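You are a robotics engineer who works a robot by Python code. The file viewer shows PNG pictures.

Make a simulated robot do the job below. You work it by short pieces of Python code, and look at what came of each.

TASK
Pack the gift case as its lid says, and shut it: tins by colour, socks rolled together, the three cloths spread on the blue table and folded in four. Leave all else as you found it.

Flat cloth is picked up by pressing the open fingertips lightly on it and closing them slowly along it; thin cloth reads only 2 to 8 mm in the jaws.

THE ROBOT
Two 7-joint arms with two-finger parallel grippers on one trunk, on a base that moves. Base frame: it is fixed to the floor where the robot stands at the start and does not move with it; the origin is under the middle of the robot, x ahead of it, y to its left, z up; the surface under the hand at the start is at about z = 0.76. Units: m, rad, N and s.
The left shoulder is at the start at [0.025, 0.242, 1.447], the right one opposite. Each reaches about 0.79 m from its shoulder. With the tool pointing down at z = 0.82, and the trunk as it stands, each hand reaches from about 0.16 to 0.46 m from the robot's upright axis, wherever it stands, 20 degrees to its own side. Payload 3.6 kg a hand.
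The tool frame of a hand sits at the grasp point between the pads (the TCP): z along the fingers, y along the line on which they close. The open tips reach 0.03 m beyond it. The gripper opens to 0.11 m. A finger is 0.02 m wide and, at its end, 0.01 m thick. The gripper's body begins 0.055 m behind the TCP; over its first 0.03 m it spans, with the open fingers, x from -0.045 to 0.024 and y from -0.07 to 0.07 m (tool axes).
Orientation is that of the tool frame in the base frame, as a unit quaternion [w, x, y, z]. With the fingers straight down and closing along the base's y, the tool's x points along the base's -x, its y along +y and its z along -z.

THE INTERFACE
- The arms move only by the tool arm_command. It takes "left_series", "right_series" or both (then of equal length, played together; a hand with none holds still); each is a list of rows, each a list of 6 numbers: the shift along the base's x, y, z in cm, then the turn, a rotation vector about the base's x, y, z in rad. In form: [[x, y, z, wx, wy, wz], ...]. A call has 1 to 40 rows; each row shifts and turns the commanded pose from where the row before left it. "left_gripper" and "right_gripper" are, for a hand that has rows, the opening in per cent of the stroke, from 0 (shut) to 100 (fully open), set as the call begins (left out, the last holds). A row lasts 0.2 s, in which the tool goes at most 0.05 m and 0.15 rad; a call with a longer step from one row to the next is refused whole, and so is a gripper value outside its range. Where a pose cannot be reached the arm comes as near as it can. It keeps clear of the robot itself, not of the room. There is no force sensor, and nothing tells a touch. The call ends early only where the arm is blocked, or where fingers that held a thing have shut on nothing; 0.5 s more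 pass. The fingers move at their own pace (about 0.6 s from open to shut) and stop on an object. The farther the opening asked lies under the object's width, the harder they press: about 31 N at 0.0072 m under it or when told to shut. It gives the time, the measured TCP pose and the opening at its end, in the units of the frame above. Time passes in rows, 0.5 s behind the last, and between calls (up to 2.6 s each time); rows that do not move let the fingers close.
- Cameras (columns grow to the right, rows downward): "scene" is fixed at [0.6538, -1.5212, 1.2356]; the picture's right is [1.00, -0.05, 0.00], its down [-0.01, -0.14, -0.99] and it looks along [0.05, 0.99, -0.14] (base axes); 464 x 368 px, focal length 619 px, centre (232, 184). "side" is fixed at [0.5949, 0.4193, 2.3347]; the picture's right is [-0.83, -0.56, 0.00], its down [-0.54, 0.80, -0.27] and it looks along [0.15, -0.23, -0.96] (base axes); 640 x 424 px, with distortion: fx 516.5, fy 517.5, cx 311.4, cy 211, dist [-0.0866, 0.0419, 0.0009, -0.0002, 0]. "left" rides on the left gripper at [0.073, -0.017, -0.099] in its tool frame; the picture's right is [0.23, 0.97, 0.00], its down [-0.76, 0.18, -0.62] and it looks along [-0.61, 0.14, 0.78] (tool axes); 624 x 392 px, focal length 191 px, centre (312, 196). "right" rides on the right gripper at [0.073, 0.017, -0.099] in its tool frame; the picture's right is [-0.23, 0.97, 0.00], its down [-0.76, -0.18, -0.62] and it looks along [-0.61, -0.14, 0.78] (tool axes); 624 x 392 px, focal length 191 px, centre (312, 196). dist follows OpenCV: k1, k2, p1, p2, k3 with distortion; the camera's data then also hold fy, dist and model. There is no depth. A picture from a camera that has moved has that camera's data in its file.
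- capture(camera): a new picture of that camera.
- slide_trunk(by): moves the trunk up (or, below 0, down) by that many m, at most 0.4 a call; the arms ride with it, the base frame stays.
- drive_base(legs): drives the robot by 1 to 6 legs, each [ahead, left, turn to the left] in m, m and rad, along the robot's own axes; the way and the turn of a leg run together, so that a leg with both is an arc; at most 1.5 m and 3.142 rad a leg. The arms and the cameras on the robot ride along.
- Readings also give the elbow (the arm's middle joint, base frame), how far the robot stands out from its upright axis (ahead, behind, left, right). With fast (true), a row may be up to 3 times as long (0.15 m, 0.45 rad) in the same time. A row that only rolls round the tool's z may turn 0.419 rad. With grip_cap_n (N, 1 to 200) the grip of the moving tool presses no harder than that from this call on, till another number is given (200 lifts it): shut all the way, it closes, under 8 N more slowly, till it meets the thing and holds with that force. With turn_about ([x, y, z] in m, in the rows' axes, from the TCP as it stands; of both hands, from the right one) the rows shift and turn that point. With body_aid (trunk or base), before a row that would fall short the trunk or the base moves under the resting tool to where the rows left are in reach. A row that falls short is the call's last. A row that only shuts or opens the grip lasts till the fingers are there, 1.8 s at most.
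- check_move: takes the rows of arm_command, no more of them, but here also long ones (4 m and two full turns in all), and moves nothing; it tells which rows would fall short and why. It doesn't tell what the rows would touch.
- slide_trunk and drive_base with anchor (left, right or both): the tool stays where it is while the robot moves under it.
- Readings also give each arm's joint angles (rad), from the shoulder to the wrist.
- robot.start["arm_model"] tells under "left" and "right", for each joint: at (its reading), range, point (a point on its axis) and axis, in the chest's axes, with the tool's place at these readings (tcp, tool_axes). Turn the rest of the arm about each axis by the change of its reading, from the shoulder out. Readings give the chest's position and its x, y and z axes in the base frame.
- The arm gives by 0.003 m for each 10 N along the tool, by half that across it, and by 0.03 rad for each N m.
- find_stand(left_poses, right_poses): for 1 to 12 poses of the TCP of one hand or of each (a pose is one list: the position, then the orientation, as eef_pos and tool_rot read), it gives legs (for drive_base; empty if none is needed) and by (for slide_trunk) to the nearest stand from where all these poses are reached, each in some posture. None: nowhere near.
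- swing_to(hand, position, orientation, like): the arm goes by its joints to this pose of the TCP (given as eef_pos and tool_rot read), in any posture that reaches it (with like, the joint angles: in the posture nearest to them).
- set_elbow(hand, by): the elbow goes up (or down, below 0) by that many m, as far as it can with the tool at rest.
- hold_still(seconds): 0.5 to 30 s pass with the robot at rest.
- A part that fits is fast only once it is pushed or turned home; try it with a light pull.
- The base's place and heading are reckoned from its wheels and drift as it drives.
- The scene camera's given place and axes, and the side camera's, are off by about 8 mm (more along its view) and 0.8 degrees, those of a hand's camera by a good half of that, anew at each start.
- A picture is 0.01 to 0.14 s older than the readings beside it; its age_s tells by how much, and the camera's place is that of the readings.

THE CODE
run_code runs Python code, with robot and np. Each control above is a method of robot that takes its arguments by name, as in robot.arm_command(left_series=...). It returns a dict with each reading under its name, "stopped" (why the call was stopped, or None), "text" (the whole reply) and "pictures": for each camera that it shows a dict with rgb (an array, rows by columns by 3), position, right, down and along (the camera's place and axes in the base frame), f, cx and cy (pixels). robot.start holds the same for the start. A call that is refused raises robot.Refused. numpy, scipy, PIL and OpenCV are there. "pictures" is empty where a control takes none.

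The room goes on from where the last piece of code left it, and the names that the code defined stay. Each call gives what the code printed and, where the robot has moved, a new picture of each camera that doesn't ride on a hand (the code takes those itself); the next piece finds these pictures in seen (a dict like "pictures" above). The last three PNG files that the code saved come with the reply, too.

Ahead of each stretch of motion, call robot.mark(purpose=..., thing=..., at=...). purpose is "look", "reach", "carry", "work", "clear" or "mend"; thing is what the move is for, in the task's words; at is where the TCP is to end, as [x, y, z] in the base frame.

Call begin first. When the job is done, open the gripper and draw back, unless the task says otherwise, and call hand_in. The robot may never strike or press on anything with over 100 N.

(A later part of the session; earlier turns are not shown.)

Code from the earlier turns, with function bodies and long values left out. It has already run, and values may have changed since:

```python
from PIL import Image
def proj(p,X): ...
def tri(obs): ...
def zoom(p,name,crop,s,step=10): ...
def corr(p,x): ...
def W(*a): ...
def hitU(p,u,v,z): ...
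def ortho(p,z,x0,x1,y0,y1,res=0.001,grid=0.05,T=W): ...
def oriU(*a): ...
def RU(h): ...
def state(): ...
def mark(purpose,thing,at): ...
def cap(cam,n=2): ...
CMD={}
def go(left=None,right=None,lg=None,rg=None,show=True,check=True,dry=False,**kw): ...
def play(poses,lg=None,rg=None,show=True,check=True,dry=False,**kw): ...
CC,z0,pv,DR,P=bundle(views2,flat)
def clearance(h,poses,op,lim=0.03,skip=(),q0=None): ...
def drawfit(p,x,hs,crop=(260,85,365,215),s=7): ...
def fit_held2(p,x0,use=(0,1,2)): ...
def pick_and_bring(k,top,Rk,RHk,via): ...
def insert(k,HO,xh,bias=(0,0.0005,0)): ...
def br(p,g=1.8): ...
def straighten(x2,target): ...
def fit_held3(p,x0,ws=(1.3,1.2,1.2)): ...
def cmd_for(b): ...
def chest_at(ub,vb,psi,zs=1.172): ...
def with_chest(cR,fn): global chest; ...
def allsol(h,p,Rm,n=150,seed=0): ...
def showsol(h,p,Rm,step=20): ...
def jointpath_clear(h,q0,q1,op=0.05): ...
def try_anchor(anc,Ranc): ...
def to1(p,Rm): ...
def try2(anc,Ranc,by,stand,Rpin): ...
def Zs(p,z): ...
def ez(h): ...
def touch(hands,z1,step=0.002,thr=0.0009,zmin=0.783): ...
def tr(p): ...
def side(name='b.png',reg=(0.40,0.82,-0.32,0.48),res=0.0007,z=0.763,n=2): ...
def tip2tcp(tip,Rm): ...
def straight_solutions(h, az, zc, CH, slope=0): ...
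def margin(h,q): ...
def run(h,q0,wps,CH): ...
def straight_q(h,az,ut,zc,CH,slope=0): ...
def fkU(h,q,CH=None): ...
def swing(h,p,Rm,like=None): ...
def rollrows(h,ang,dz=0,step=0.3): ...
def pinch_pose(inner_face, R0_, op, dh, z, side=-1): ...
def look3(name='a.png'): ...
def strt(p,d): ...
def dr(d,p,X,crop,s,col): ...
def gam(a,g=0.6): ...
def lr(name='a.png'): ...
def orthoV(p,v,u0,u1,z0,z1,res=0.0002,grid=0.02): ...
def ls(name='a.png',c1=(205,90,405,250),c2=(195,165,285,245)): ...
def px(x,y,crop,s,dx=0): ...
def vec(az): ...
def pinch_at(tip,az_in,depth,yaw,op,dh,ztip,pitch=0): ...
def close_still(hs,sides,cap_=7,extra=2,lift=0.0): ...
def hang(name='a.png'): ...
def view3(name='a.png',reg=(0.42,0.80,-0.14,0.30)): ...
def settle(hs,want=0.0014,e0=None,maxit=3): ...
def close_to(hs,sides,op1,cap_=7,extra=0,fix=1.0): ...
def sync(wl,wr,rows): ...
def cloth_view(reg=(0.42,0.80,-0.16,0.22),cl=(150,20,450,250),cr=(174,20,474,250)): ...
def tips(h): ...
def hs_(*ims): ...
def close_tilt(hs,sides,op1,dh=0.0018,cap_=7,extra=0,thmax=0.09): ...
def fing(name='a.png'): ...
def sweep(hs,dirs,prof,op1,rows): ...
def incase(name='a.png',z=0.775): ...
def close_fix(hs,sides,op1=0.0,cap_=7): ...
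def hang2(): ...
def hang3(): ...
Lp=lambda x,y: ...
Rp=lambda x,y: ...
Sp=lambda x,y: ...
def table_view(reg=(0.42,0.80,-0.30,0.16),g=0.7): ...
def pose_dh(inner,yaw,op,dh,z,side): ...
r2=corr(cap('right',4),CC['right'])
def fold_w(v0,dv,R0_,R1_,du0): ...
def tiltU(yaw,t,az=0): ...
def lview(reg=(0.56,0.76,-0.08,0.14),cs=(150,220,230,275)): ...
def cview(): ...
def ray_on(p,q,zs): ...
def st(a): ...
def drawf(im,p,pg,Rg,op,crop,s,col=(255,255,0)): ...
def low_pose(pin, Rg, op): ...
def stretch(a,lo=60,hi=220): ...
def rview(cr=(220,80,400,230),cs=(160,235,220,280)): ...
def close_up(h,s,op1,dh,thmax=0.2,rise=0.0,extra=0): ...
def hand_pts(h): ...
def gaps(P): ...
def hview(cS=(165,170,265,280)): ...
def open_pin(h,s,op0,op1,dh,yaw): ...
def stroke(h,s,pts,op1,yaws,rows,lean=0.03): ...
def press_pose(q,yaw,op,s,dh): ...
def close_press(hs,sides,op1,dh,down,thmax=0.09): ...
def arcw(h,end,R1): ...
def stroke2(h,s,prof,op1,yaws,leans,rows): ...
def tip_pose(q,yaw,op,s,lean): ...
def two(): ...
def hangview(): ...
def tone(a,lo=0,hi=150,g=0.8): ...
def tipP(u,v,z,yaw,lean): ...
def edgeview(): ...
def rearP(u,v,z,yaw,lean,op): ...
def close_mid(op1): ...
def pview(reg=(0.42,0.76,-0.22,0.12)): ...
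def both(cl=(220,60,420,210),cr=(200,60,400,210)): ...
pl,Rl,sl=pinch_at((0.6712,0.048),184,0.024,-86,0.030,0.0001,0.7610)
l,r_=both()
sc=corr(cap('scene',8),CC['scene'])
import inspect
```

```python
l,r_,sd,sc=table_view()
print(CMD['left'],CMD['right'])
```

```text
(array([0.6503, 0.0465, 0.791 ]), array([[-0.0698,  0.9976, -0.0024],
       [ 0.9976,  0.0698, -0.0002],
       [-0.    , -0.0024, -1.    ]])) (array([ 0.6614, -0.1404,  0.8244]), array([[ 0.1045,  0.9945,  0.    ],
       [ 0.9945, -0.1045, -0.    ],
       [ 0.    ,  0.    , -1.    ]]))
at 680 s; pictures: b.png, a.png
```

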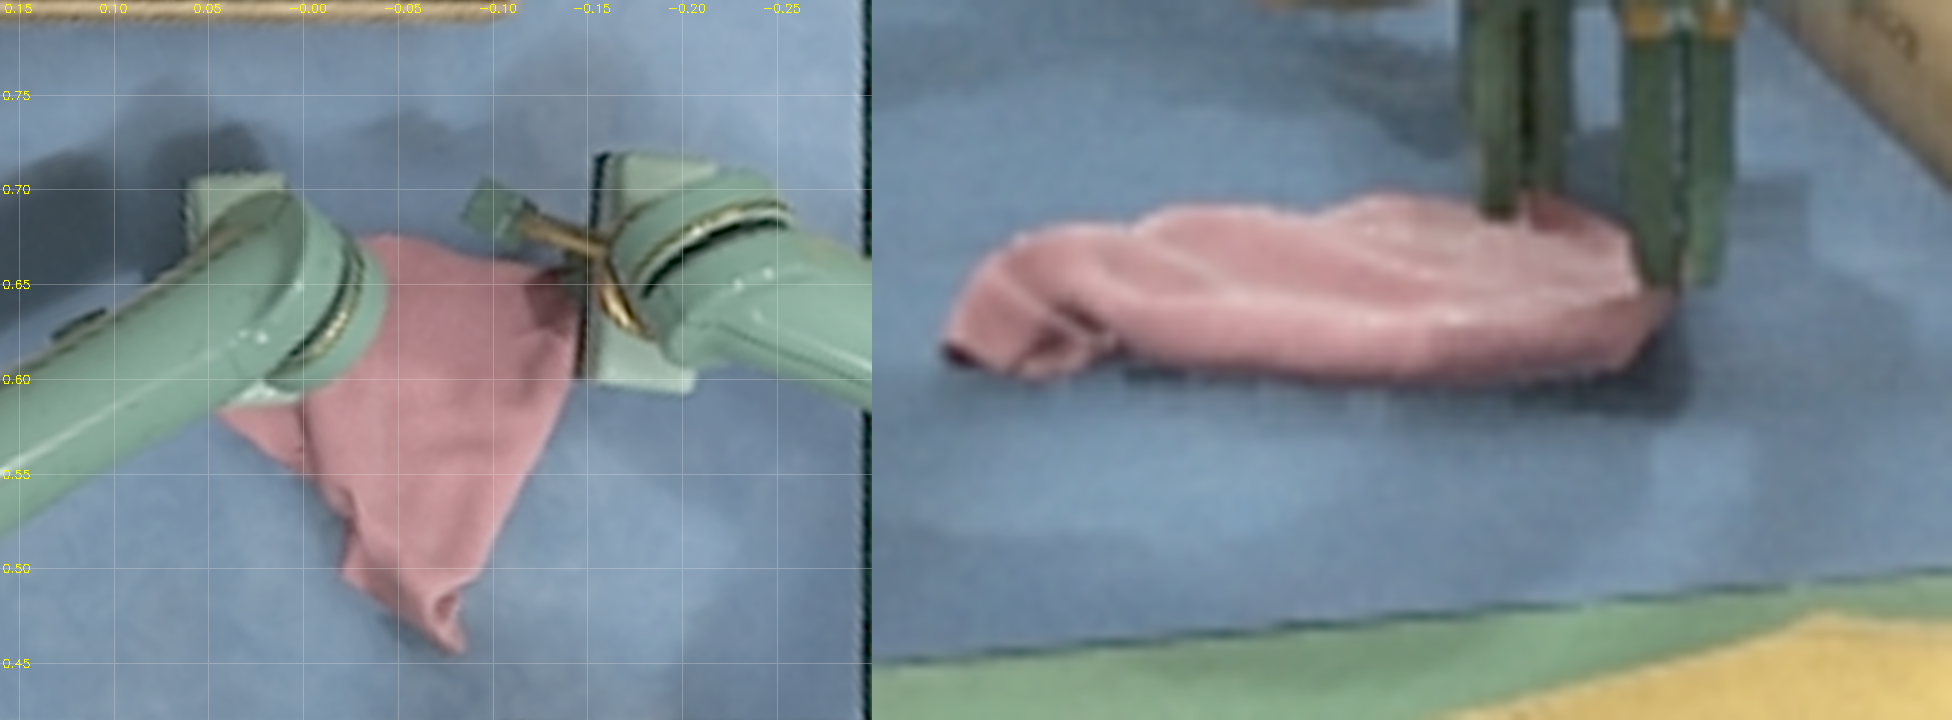

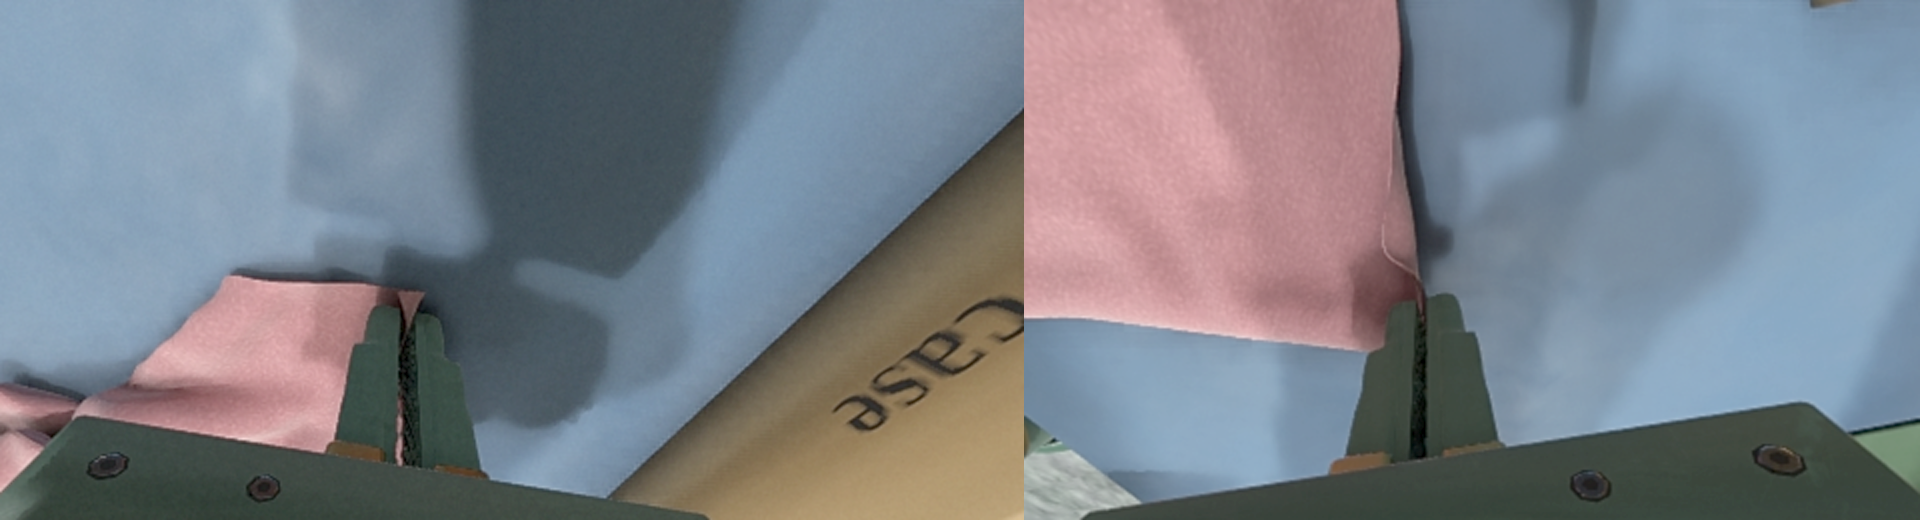

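```python
wl=[([0.648,0.0495,0.83],oriU(-88,0,0)),([0.62,0.0515,0.92],oriU(-90,0,0)),([0.58,0.0515,1.045],oriU(-90,0,0))]
wr=[([0.652,-0.1425,0.835],oriU(264,0,0)),([0.62,-0.1445,0.92],oriU(265,0,0)),([0.58,-0.1445,1.045],oriU(266,0,0))]
P=sync(wl,wr,[2,3,4]); print(gaps(P)); play(P,dry=True)
for h in P:
    o=clearance(h,P[h],0.004); print([x[2][3].round(2).tolist() for x in o][::2])
```

```text
[0.047, 0.048, 0.05, 0.051, 0.052, 0.052, 0.052, 0.052, 0.052]
CHECK 9 rows: every row is in reach
left 9 rows; ik err 0.0 end q [ 1.75  0.79 -1.36  2.16 -2.2   2.18  2.16] elbow [0.49 0.32 1.18] {('table', 'hand'): (0.021, 0)}
[[0.49, 0.28, 1.06], [0.49, 0.3, 1.08], [0.49, 0.31, 1.11], [0.49, 0.32, 1.15], [0.49, 0.32, 1.18]]
right 9 rows; ik err 0.0002 end q [ 1.67  0.29 -1.29  1.94  2.47 -2.33 -2.1 ] elbow [ 0.58 -0.42  1.16] {}
[[0.53, -0.4, 0.99], [0.54, -0.41, 1.01], [0.56, -0.42, 1.05], [0.58, -0.42, 1.1], [0.58, -0.42, 1.16]]
at 680 s; pictures: scene, side
```

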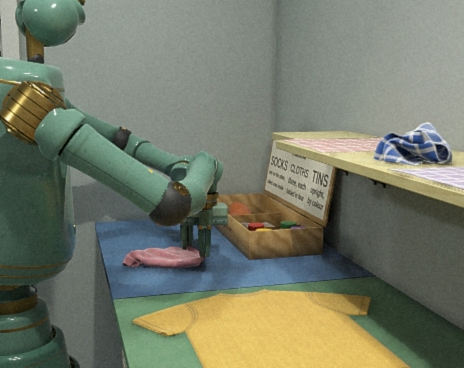

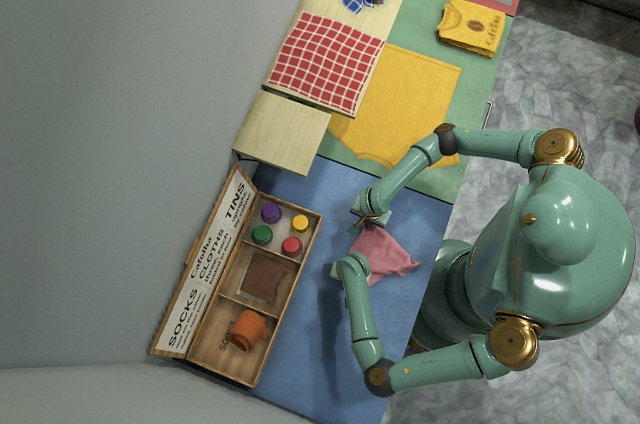

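```python
mark('mend','pink cloth',[0.58,0.0515,1.045])
play(P,0,0,grip_cap_n=10)
l,r_,sc=hangview()
```

```text
left err mm [-1.   1.3 -1.4] rot [-0.004 -0.001  0.   ]
right err mm [ 0.1 -0.7 -1. ] rot [ 0.005  0.004 -0.004]
t 682.1 base [ 0.1876 -0.1346] 2.0 chest [ 0.2478 -0.1314  1.1716] out [0.46, 0.31, 0.51, 0.37]
  left [0.579  0.0528 1.0436] z [ 0. -0. -1.] y [1. 0. 0.] open 0.0018 elbow [0.49 0.32 1.18] q [ 1.74  0.8  -1.34  2.17 -2.21  2.19  2.15]
  right [ 0.5801 -0.1452  1.044 ] z [-0.  0. -1.] y [ 1.   -0.07 -0.  ] open 0.0021 elbow [ 0.58 -0.43  1.16] q [ 1.67  0.3  -1.29  1.95  2.47 -2.31 -2.1 ]
at 686 s; pictures: scene, side, a.png, b.png
```

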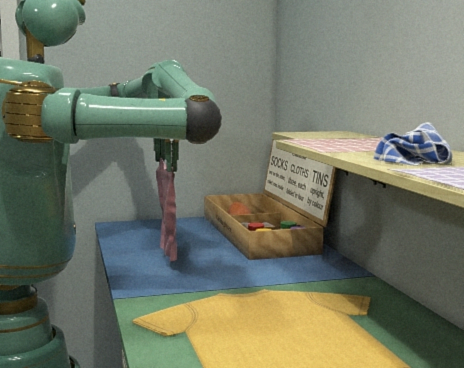

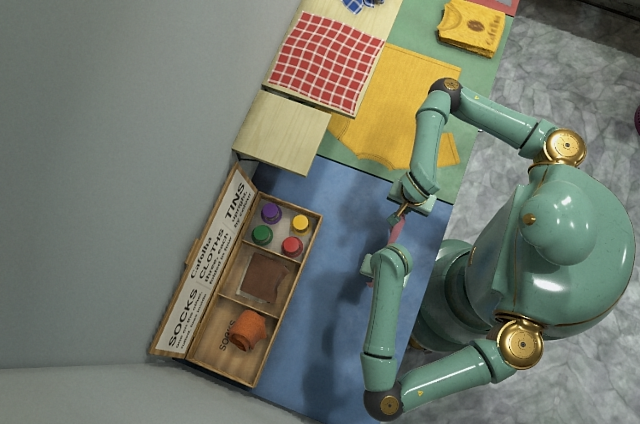

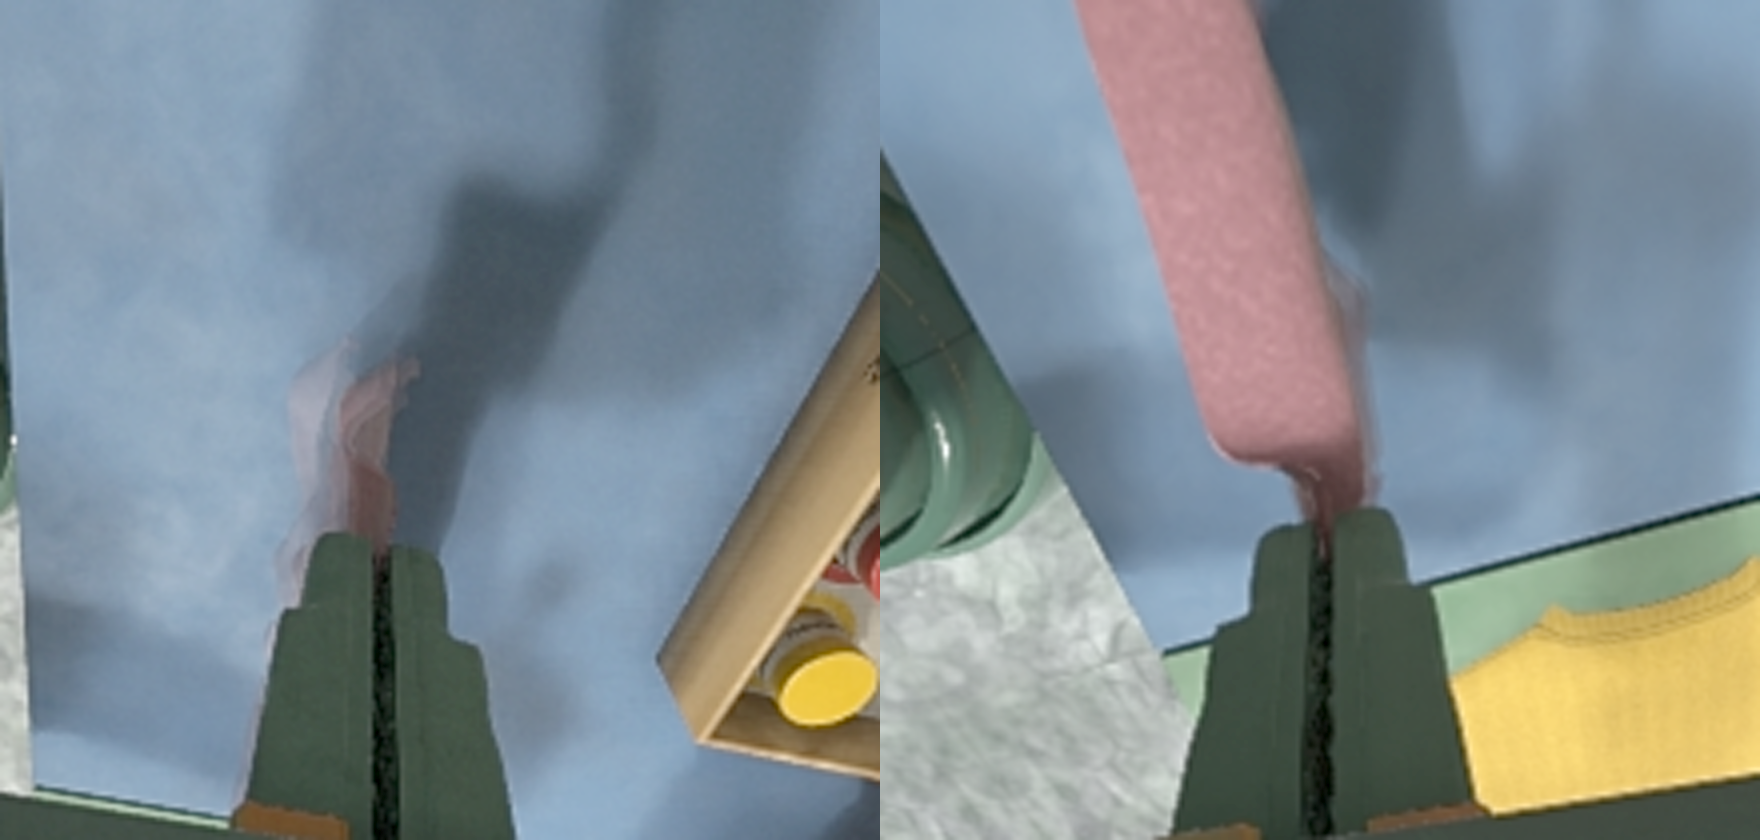

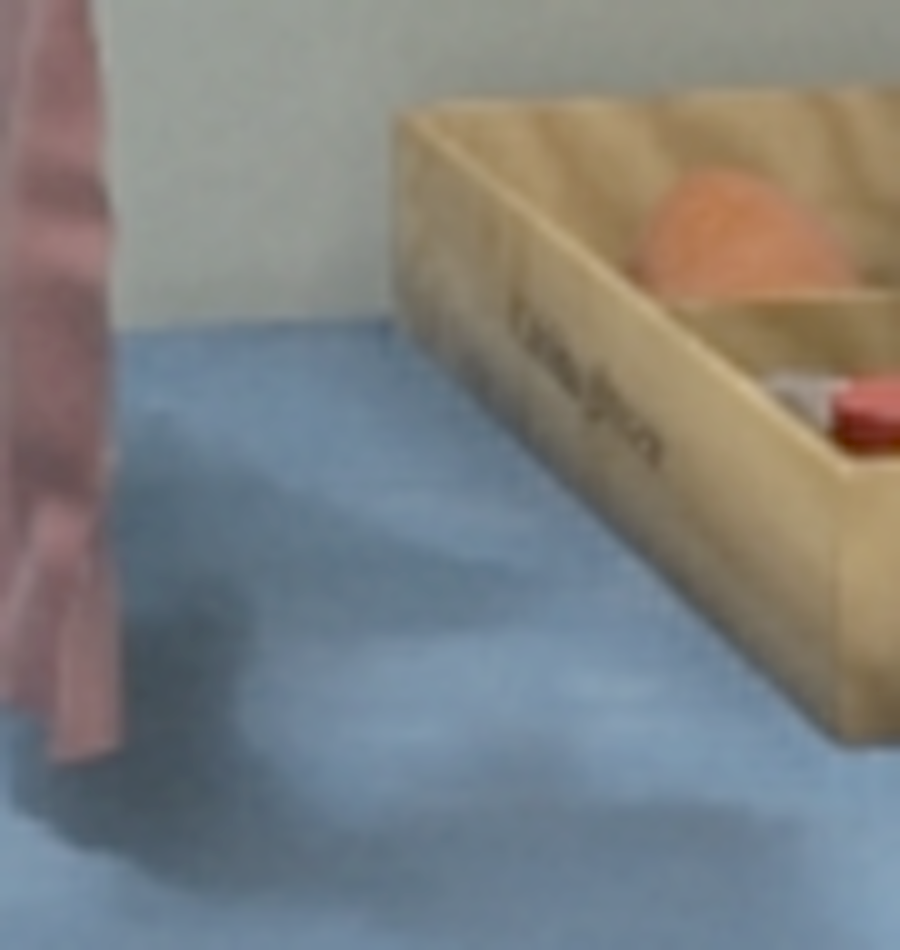

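```python
l=corr(cap('left',2),CC['left']); r_=corr(cap('right',2),CC['right']); sc=corr(cap('scene',6),CC['scene']); sd=corr(cap('side',3),CC['side'])
hs_(gam(zoom(l,None,(270,80,360,190),9),0.7),gam(zoom(r_,None,(200,0,380,196),5),0.7)).save('a.png')
hs_(gam(zoom(sc,None,(135,150,205,275),8),0.7),gam(zoom(sd,None,(350,180,440,305),8),0.8)).save('b.png')
```

```text
at 686 s; pictures: a.png, b.png
```

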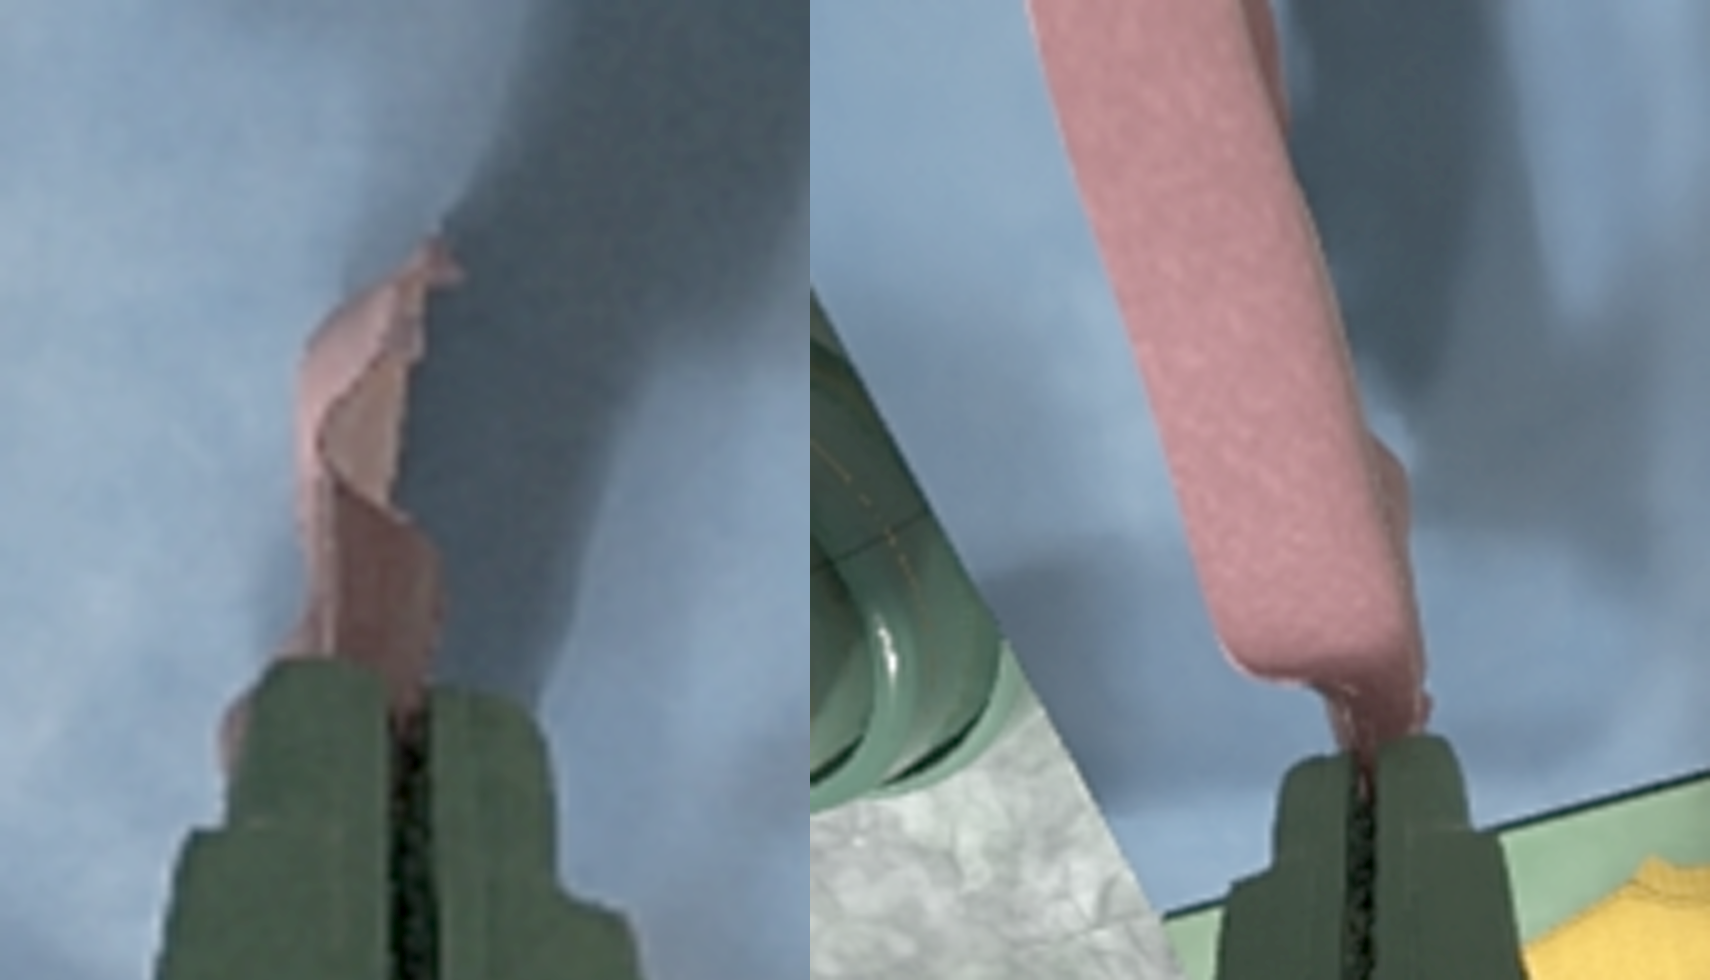

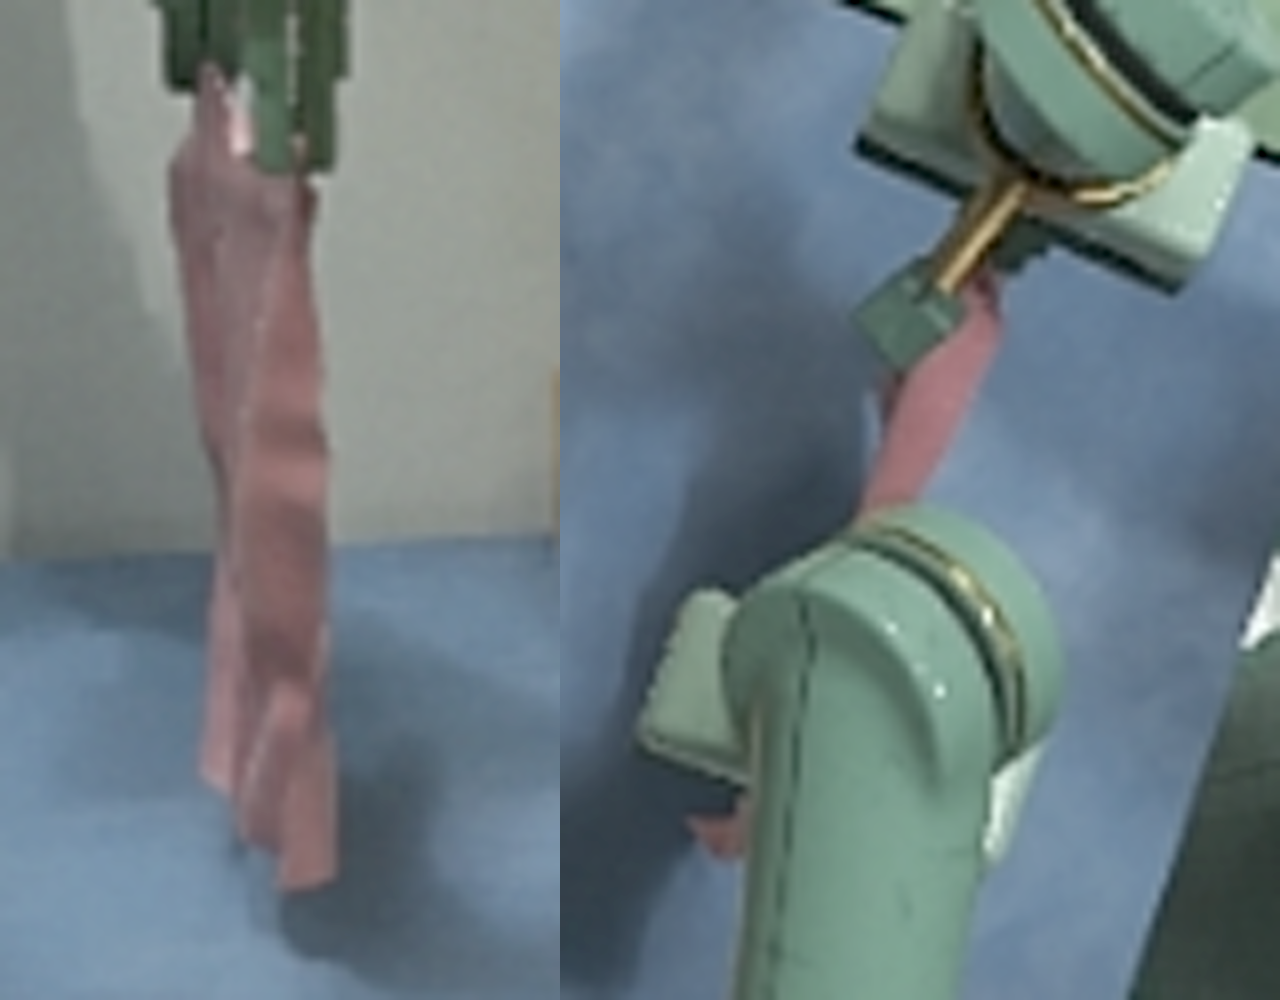

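```python
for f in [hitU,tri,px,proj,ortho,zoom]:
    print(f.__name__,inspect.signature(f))
def zp(x,y,crop,s,off=0): return (crop[0]+(x-off)/s,crop[1]+y/s)
for nm,(x,y) in dict(e0=(1225,645),e1=(1120,320),e2=(1032,5),f0=(1415,600),f1=(1310,230),f2=(1245,5),g=(1330,690),tip=(1362,755)).items():
    q=zp(x,y,(200,0),5,810)
    print(nm,[hitU(r_,q,z).round(3).tolist() for z in (1.025,1.014,1.0)])
r2=corr(cap('right',4),CC['right'])
hs_(gam(zoom(r2,None,(150,0,420,230),4),0.7),gam(zoom(sc,None,(148,148,188,188),23),0.7)).save('a.png')
```

```text
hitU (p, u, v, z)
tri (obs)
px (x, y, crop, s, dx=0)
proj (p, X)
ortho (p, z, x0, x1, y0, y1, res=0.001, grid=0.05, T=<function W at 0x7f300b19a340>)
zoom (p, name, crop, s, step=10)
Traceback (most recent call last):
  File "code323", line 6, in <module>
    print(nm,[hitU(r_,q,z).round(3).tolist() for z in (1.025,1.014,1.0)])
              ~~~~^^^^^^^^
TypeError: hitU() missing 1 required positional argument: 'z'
at 686 s; pictures: none, as the robot has not moved
```

```python
for nm,(x,y) in dict(e0=(1225,645),e1=(1120,320),e2=(1032,5),f0=(1415,600),f1=(1310,230),f2=(1245,5),g=(1330,690),tip=(1362,755)).items():
    q=zp(x,y,(200,0),5,810)
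    print(nm,[hitU(r_,*q,z).round(3).tolist() for z in (1.025,1.014,1.0)])
r2=corr(cap('right',4),CC['right'])
hs_(gam(zoom(r2,None,(150,0,420,230),4),0.7),gam(zoom(sc,None,(148,148,188,188),22),0.7)).save('a.png')
```

```text
e0 [[0.572, -0.114, 1.025], [0.569, -0.117, 1.014], [0.566, -0.121, 1.0]]
e1 [[0.574, -0.081, 1.025], [0.572, -0.081, 1.014], [0.569, -0.081, 1.0]]
e2 [[0.577, -0.058, 1.025], [0.575, -0.056, 1.014], [0.572, -0.053, 1.0]]
f0 [[0.596, -0.116, 1.025], [0.595, -0.119, 1.014], [0.594, -0.123, 1.0]]
f1 [[0.595, -0.08, 1.025], [0.594, -0.079, 1.014], [0.594, -0.079, 1.0]]
f2 [[0.595, -0.063, 1.025], [0.594, -0.062, 1.014], [0.593, -0.06, 1.0]]
g [[0.582, -0.123, 1.025], [0.581, -0.127, 1.014], [0.578, -0.132, 1.0]]
tip [[0.584, -0.133, 1.025], [0.582, -0.138, 1.014], [0.58, -0.144, 1.0]]
at 686 s; pictures: a.png
```

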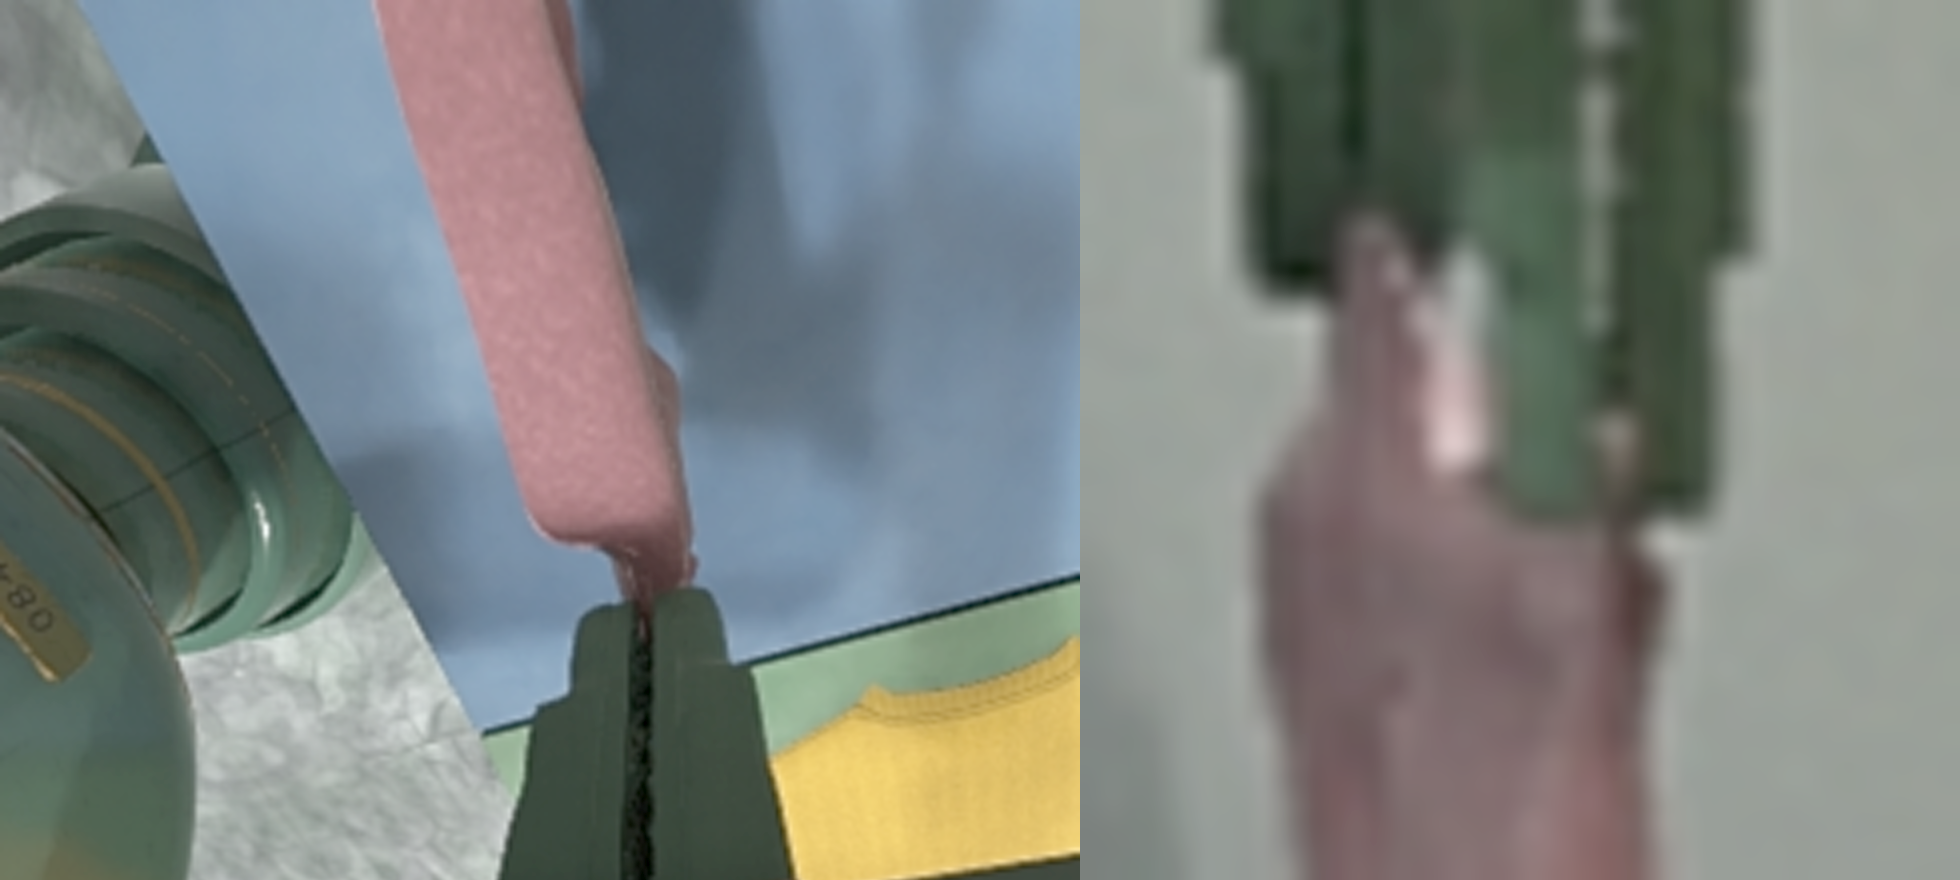

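```python
def hitV(p,x,y,v):
    a=hitU(p,x,y,0.0); b=hitU(p,x,y,1.0); t=(v-a[1])/(b[1]-a[1]); return a+(b-a)*t
for nm,(x,y),v in [('tipR',(295,172),-0.145),('botR',(305,888),-0.165),('tipL',(195,90),0.053),('botL',(205,778),0.075)]:
    print(nm,hitV(sc,135+x/8,150+y/8,v).round(3))
vl,vr=0.0535,-0.1465
lay=[(0.587,0.990,0),(0.635,0.960,0),(0.68,0.921,0),(0.718,0.880,0)]
back=[(0.685,0.868,-0.2),(0.65,0.845,-0.4),(0.62,0.808,-0.58),(0.607,0.778,-0.65)]
for yr in (266,262):
    wl=[tipP(u,vl,z,-90,t) for u,z,t in lay+back]; wr=[tipP(u,vr,z,yr,t) for u,z,t in lay+back]
    P=sync(wl,wr,[1,3,3,3,2,2,2,2]); print(gaps(P)); play(P,dry=True)
    for h in P:
        o=clearance(h,P[h],0.004); print([x[2][3].round(2).tolist() for x in o][::3]); print([x[1][6].round(2) for x in o])
```

```text
tipR [ 0.574 -0.145  1.014]
botR [ 0.571 -0.165  0.794]
tipL [0.574 0.053 1.015]
botL [0.577 0.075 0.765]
[0.056, 0.056, 0.056, 0.056, 0.056, 0.056, 0.056, 0.056, 0.056, 0.056, 0.056, 0.056, 0.056, 0.056, 0.056, 0.056, 0.056, 0.056]
CHECK 18 rows: left hand would fall short: row 16, 17, 18 (row 16: joint 5, 7 at its end (1 is at the shoulder); short by 0.027 m and 0.087 rad; another posture of the arm reaches the last pose; with body_aid the robot looks for a place from which the rows are in reach)
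left 18 rows; ik err 0.061 end q [ 1.71  0.68 -2.23  2.17 -2.86  1.29  3.  ] elbow [0.51 0.3  1.14] {('table', 'hand'): (0.012, 17)}
[[0.49, 0.32, 1.16], [0.5, 0.31, 1.15], [0.51, 0.29, 1.13], [0.52, 0.27, 1.11], [0.48, 0.32, 1.09], [0.51, 0.3, 1.16]]
[np.float64(2.16), np.float64(2.12), np.float64(2.09), np.float64(2.06), np.float64(2.04), np.float64(2.01), np.float64(1.98), np.float64(1.96), np.float64(1.94), np.float64(1.91), np.float64(2.05), np.float64(2.18), np.float64(2.31), np.float64(2.43), np.float64(3.0), np.float64(3.0), np.float64(3.0), np.float64(3.0)]
right 18 rows; ik err 0.0 end q [ 0.87  0.32 -1.51  2.02  0.81 -2.13 -2.35] elbow [ 0.48 -0.44  0.94] {('table', 'hand'): (0.011, 17)}
[[0.58, -0.43, 1.14], [0.58, -0.42, 1.1], [0.57, -0.4, 1.07], [0.56, -0.38, 1.04], [0.53, -0.42, 0.99], [0.49, -0.43, 0.95]]
[np.float64(-2.13), np.float64(-2.18), np.float64(-2.23), np.float64(-2.29), np.float64(-2.35), np.float64(-2.41), np.float64(-2.48), np.float64(-2.55), np.float64(-2.63), np.float64(-2.71), np.float64(-2.63), np.float64(-2.55), np.float64(-2.49), np.float64(-2.43), np.float64(-2.4), np.float64(-2.37), np.float64(-2.36), np.float64(-2.35)]
[0.056, 0.056, 0.056, 0.056, 0.056, 0.056, 0.056, 0.056, 0.056, 0.056, 0.056, 0.056, 0.056, 0.056, 0.056, 0.056, 0.056, 0.056]
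CHECK 18 rows: left hand would fall short: row 16, 17, 18 (row 16: joint 5, 7 at its end (1 is at the shoulder); short by 0.027 m and 0.087 rad; another posture of the arm reaches the last pose; with body_aid the robot looks for a place from which the rows are in reach)
left 18 rows; ik err 0.061 end q [ 1.71  0.68 -2.23  2.17 -2.86  1.29  3.  ] elbow [0.51 0.3  1.14] {('table', 'hand'): (0.012, 17)}
[[0.49, 0.32, 1.16], [0.5, 0.31, 1.15], [0.51, 0.29, 1.13], [0.52, 0.27, 1.11], [0.48, 0.32, 1.09], [0.51, 0.3, 1.16]]
[np.float64(2.16), np.float64(2.12), np.float64(2.09), np.float64(2.06), np.float64(2.04), np.float64(2.01), np.float64(1.98), np.float64(1.96), np.float64(1.94), np.float64(1.91), np.float64(2.05), np.float64(2.18), np.float64(2.31), np.float64(2.43), np.float64(3.0), np.float64(3.0), np.float64(3.0), np.float64(3.0)]
right 18 rows; ik err 0.0 end q [ 0.89  0.32 -1.54  2.02  0.83 -2.13 -2.26] elbow [ 0.48 -0.44  0.94] {('table', 'hand'): (0.011, 17)}
[[0.58, -0.43, 1.14], [0.58, -0.42, 1.11], [0.57, -0.41, 1.07], [0.56, -0.38, 1.04], [0.53, -0.42, 1.0], [0.49, -0.43, 0.95]]
[np.float64(-2.07), np.float64(-2.12), np.float64(-2.18), np.float64(-2.23), np.float64(-2.29), np.float64(-2.35), np.float64(-2.42), np.float64(-2.49), np.float64(-2.57), np.float64(-2.65), np.float64(-2.57), np.float64(-2.49), np.float64(-2.42), np.float64(-2.35), np.float64(-2.32), np.float64(-2.28), np.float64(-2.27), np.float64(-2.26)]
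at 686 s; pictures: scene, side
```

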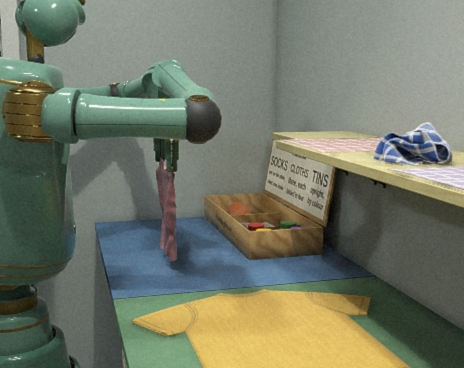

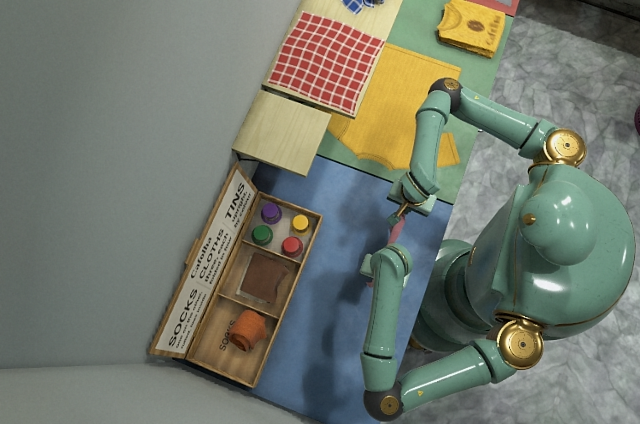

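```python
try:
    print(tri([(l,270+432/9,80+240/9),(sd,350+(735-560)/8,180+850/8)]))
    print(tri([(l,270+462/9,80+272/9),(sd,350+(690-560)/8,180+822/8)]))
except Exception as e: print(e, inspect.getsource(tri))
for yl,tl in ((-90,0.35),(-95,0.42),(-100,0.5)):
    back=[(0.685,0.868,0.35),(0.65,0.845,0.65),(0.62,0.808,0.9),(0.607,0.778,1.0)]
    wl=[tipP(u,vl,z,-90,t) for u,z,t in lay]+[tipP(u,vl,z,-90+(yl+90)*t,-tl*t) for u,z,t in back]
    wr=[tipP(u,vr,z,266,t) for u,z,t in lay]+[tipP(u,vr,z,266,-tl*t) for u,z,t in back]
    P=sync(wl,wr,[1,3,3,3,2,2,2,2]); print(min(gaps(P))); play(P,dry=True)
    o=clearance('left',P['left'],0.004); print([x[1][[4,6]].round(2).tolist() for x in o][8:])
```

```text
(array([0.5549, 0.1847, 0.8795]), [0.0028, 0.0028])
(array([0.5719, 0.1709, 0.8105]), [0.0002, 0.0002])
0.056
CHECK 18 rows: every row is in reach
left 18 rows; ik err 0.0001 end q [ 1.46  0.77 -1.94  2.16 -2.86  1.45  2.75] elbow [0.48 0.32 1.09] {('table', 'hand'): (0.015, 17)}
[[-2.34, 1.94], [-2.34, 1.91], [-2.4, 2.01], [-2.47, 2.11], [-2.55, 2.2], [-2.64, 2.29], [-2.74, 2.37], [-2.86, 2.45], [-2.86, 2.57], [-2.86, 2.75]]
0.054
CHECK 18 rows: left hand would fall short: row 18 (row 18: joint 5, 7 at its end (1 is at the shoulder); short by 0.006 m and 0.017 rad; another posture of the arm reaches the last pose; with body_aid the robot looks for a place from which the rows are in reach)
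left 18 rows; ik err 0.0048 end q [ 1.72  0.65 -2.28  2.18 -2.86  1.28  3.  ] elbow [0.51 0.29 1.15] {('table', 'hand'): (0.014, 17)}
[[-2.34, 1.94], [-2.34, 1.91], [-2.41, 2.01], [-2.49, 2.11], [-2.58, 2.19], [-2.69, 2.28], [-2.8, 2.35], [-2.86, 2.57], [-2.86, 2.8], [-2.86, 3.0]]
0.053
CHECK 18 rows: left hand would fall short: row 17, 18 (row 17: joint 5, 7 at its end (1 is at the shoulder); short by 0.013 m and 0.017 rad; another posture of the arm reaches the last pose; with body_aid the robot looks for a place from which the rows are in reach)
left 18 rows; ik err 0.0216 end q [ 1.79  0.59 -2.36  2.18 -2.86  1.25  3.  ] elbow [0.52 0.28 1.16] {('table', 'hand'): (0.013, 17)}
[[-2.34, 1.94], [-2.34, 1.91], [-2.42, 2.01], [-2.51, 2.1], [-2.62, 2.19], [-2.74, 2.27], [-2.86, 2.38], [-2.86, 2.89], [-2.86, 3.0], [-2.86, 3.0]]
at 686 s; pictures: scene, side
```

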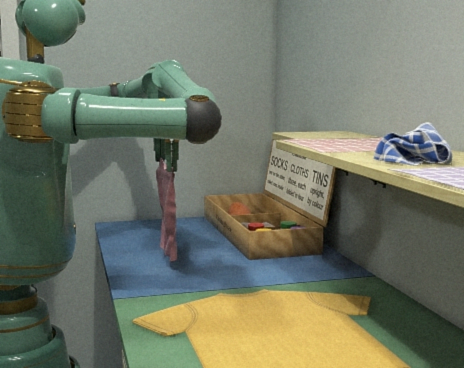

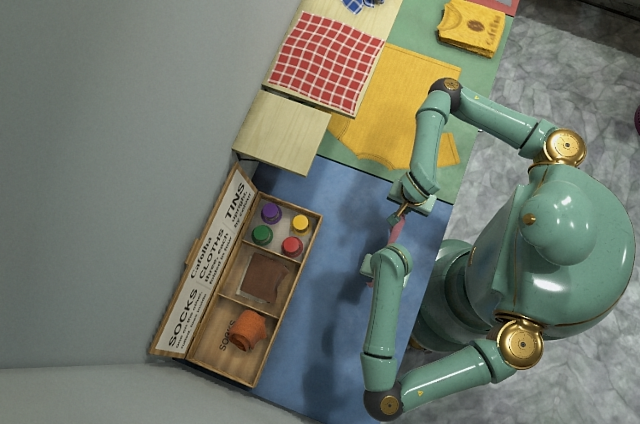

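```python
l=corr(cap('left',8),CC['left']); r_=corr(cap('right',6),CC['right']); sc=corr(cap('scene',12),CC['scene']); sd=corr(cap('side',8),CC['side'])
hs_(tone(zoom(sc,None,(150,200,190,268),14),50,190,0.9),tone(zoom(l,None,(285,95,335,170),13),50,210,0.9),tone(zoom(sd,None,(355,268,385,298),24),40,200,0.9)).save('a.png')
hs_(gam(zoom(l,None,(0,0,624,392),2),0.8)).save('b.png')
for X in [(0.58,0.075,1.014),(0.58,0.075,0.9),(0.58,0.075,0.79),(0.58,0.045,0.79),(0.58,0.0,0.79)]:
    print(X,np.round(proj(l,W(X)),1),np.round(proj(sd,W(X)),1),np.round(proj(sc,W(X)),1))
```

```text
(0.58, 0.075, 1.014) [[322.  140.2]] [[375.6 285.4]] [[160.2 160.4]]
(0.58, 0.075, 0.9) [[318.2 101.4]] [[370.9 290.5]] [[160.9 200.7]]
(0.58, 0.075, 0.79) [[316.6  85.2]] [[367.  294.8]] [[161.5 238.8]]
(0.58, 0.045, 0.79) [[312.4 104.6]] [[370.4 285.5]] [[163.2 241.4]]
(0.58, 0.0, 0.79) [[306.9 130.1]] [[375.4 271.6]] [[165.8 245.5]]
at 686 s; pictures: a.png, b.png
```

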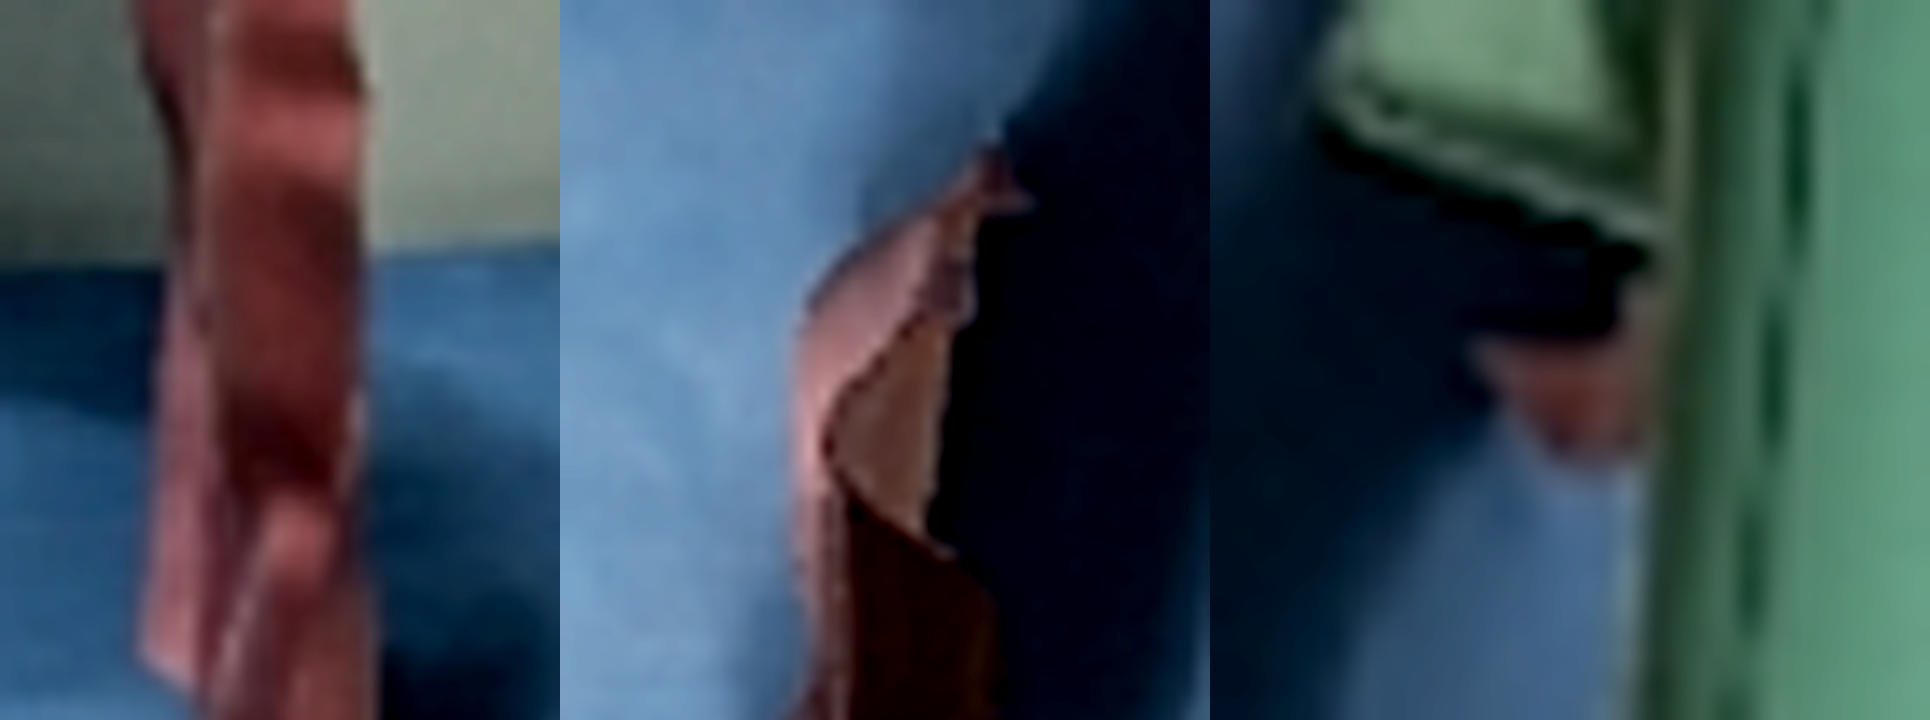

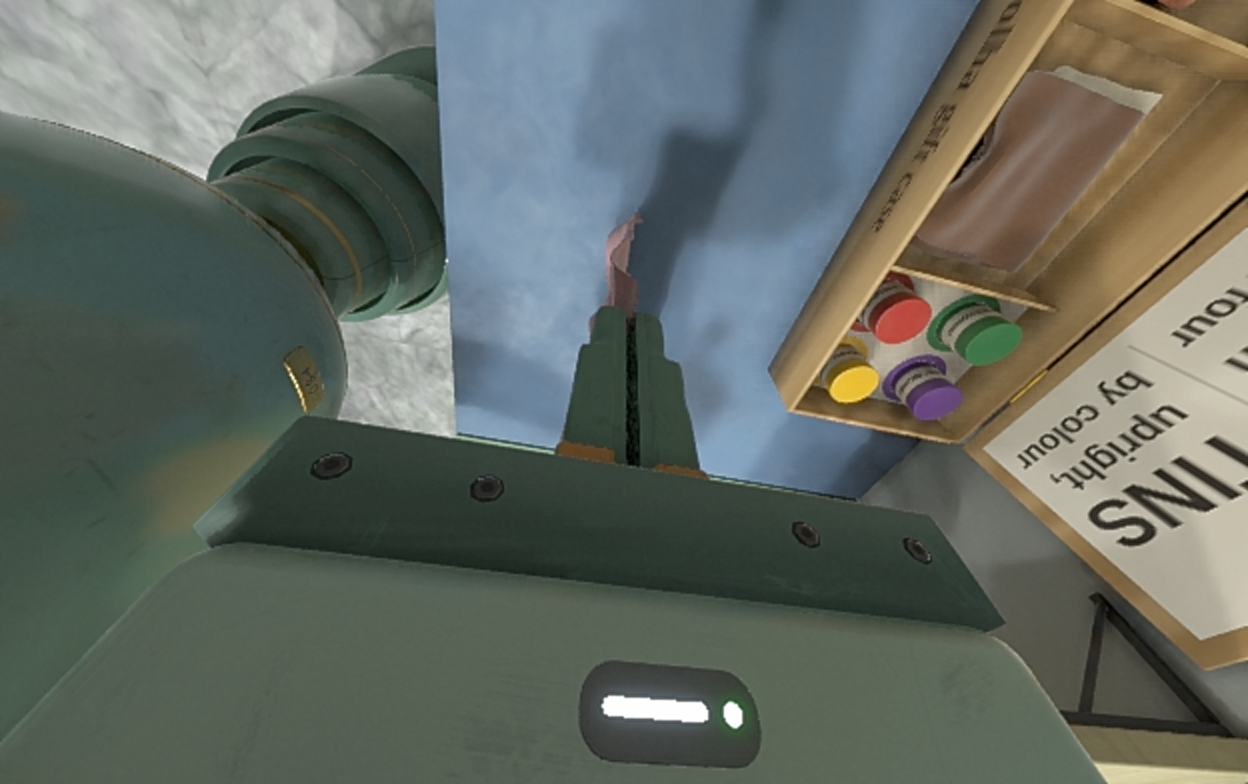

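```python
hs_(tone(zoom(r_,None,(290,70,340,160),11),40,200,0.9),tone(zoom(sc,None,(152,225,188,268),23),50,190,0.9)).save('a.png')
for X in [(0.58,-0.165,0.79),(0.60,-0.165,0.79),(0.58,-0.14,0.79),(0.60,-0.14,0.79),(0.60,-0.12,0.79),(0.60,-0.15,0.9),(0.595,-0.16,1.0)]:
    print(X,np.round(proj(r_,W(X)),1),np.round(proj(sd,W(X)),1),np.round(proj(sc,W(X)),1))
hs_(tone(zoom(sd,None,(380,200,425,260),16),40,200,0.9)).save('b.png')
```

```text
(0.58, -0.165, 0.79) [[315.6 108.5]] [[393.2 222.4]] [[176.8 262.4]]
(0.6, -0.165, 0.79) [[326.9 104.8]] [[387.1 220.1]] [[184.7 261.8]]
(0.58, -0.14, 0.79) [[311.3  93. ]] [[390.5 229.7]] [[175.  259.6]]
(0.6, -0.14, 0.79) [[323.1  88.9]] [[384.5 227.4]] [[182.8 259.1]]
(0.6, -0.12, 0.79) [[319.7  75.1]] [[382.3 233.3]] [[181.3 256.9]]
(0.6, -0.15, 0.9) [[328.9 114.6]] [[390.6 215.4]] [[183.1 217.2]]
(0.595, -0.16, 1.0) [[333.6 163.1]] [[398.7 203.3]] [[181.4 177.9]]
at 686 s; pictures: a.png, b.png
```

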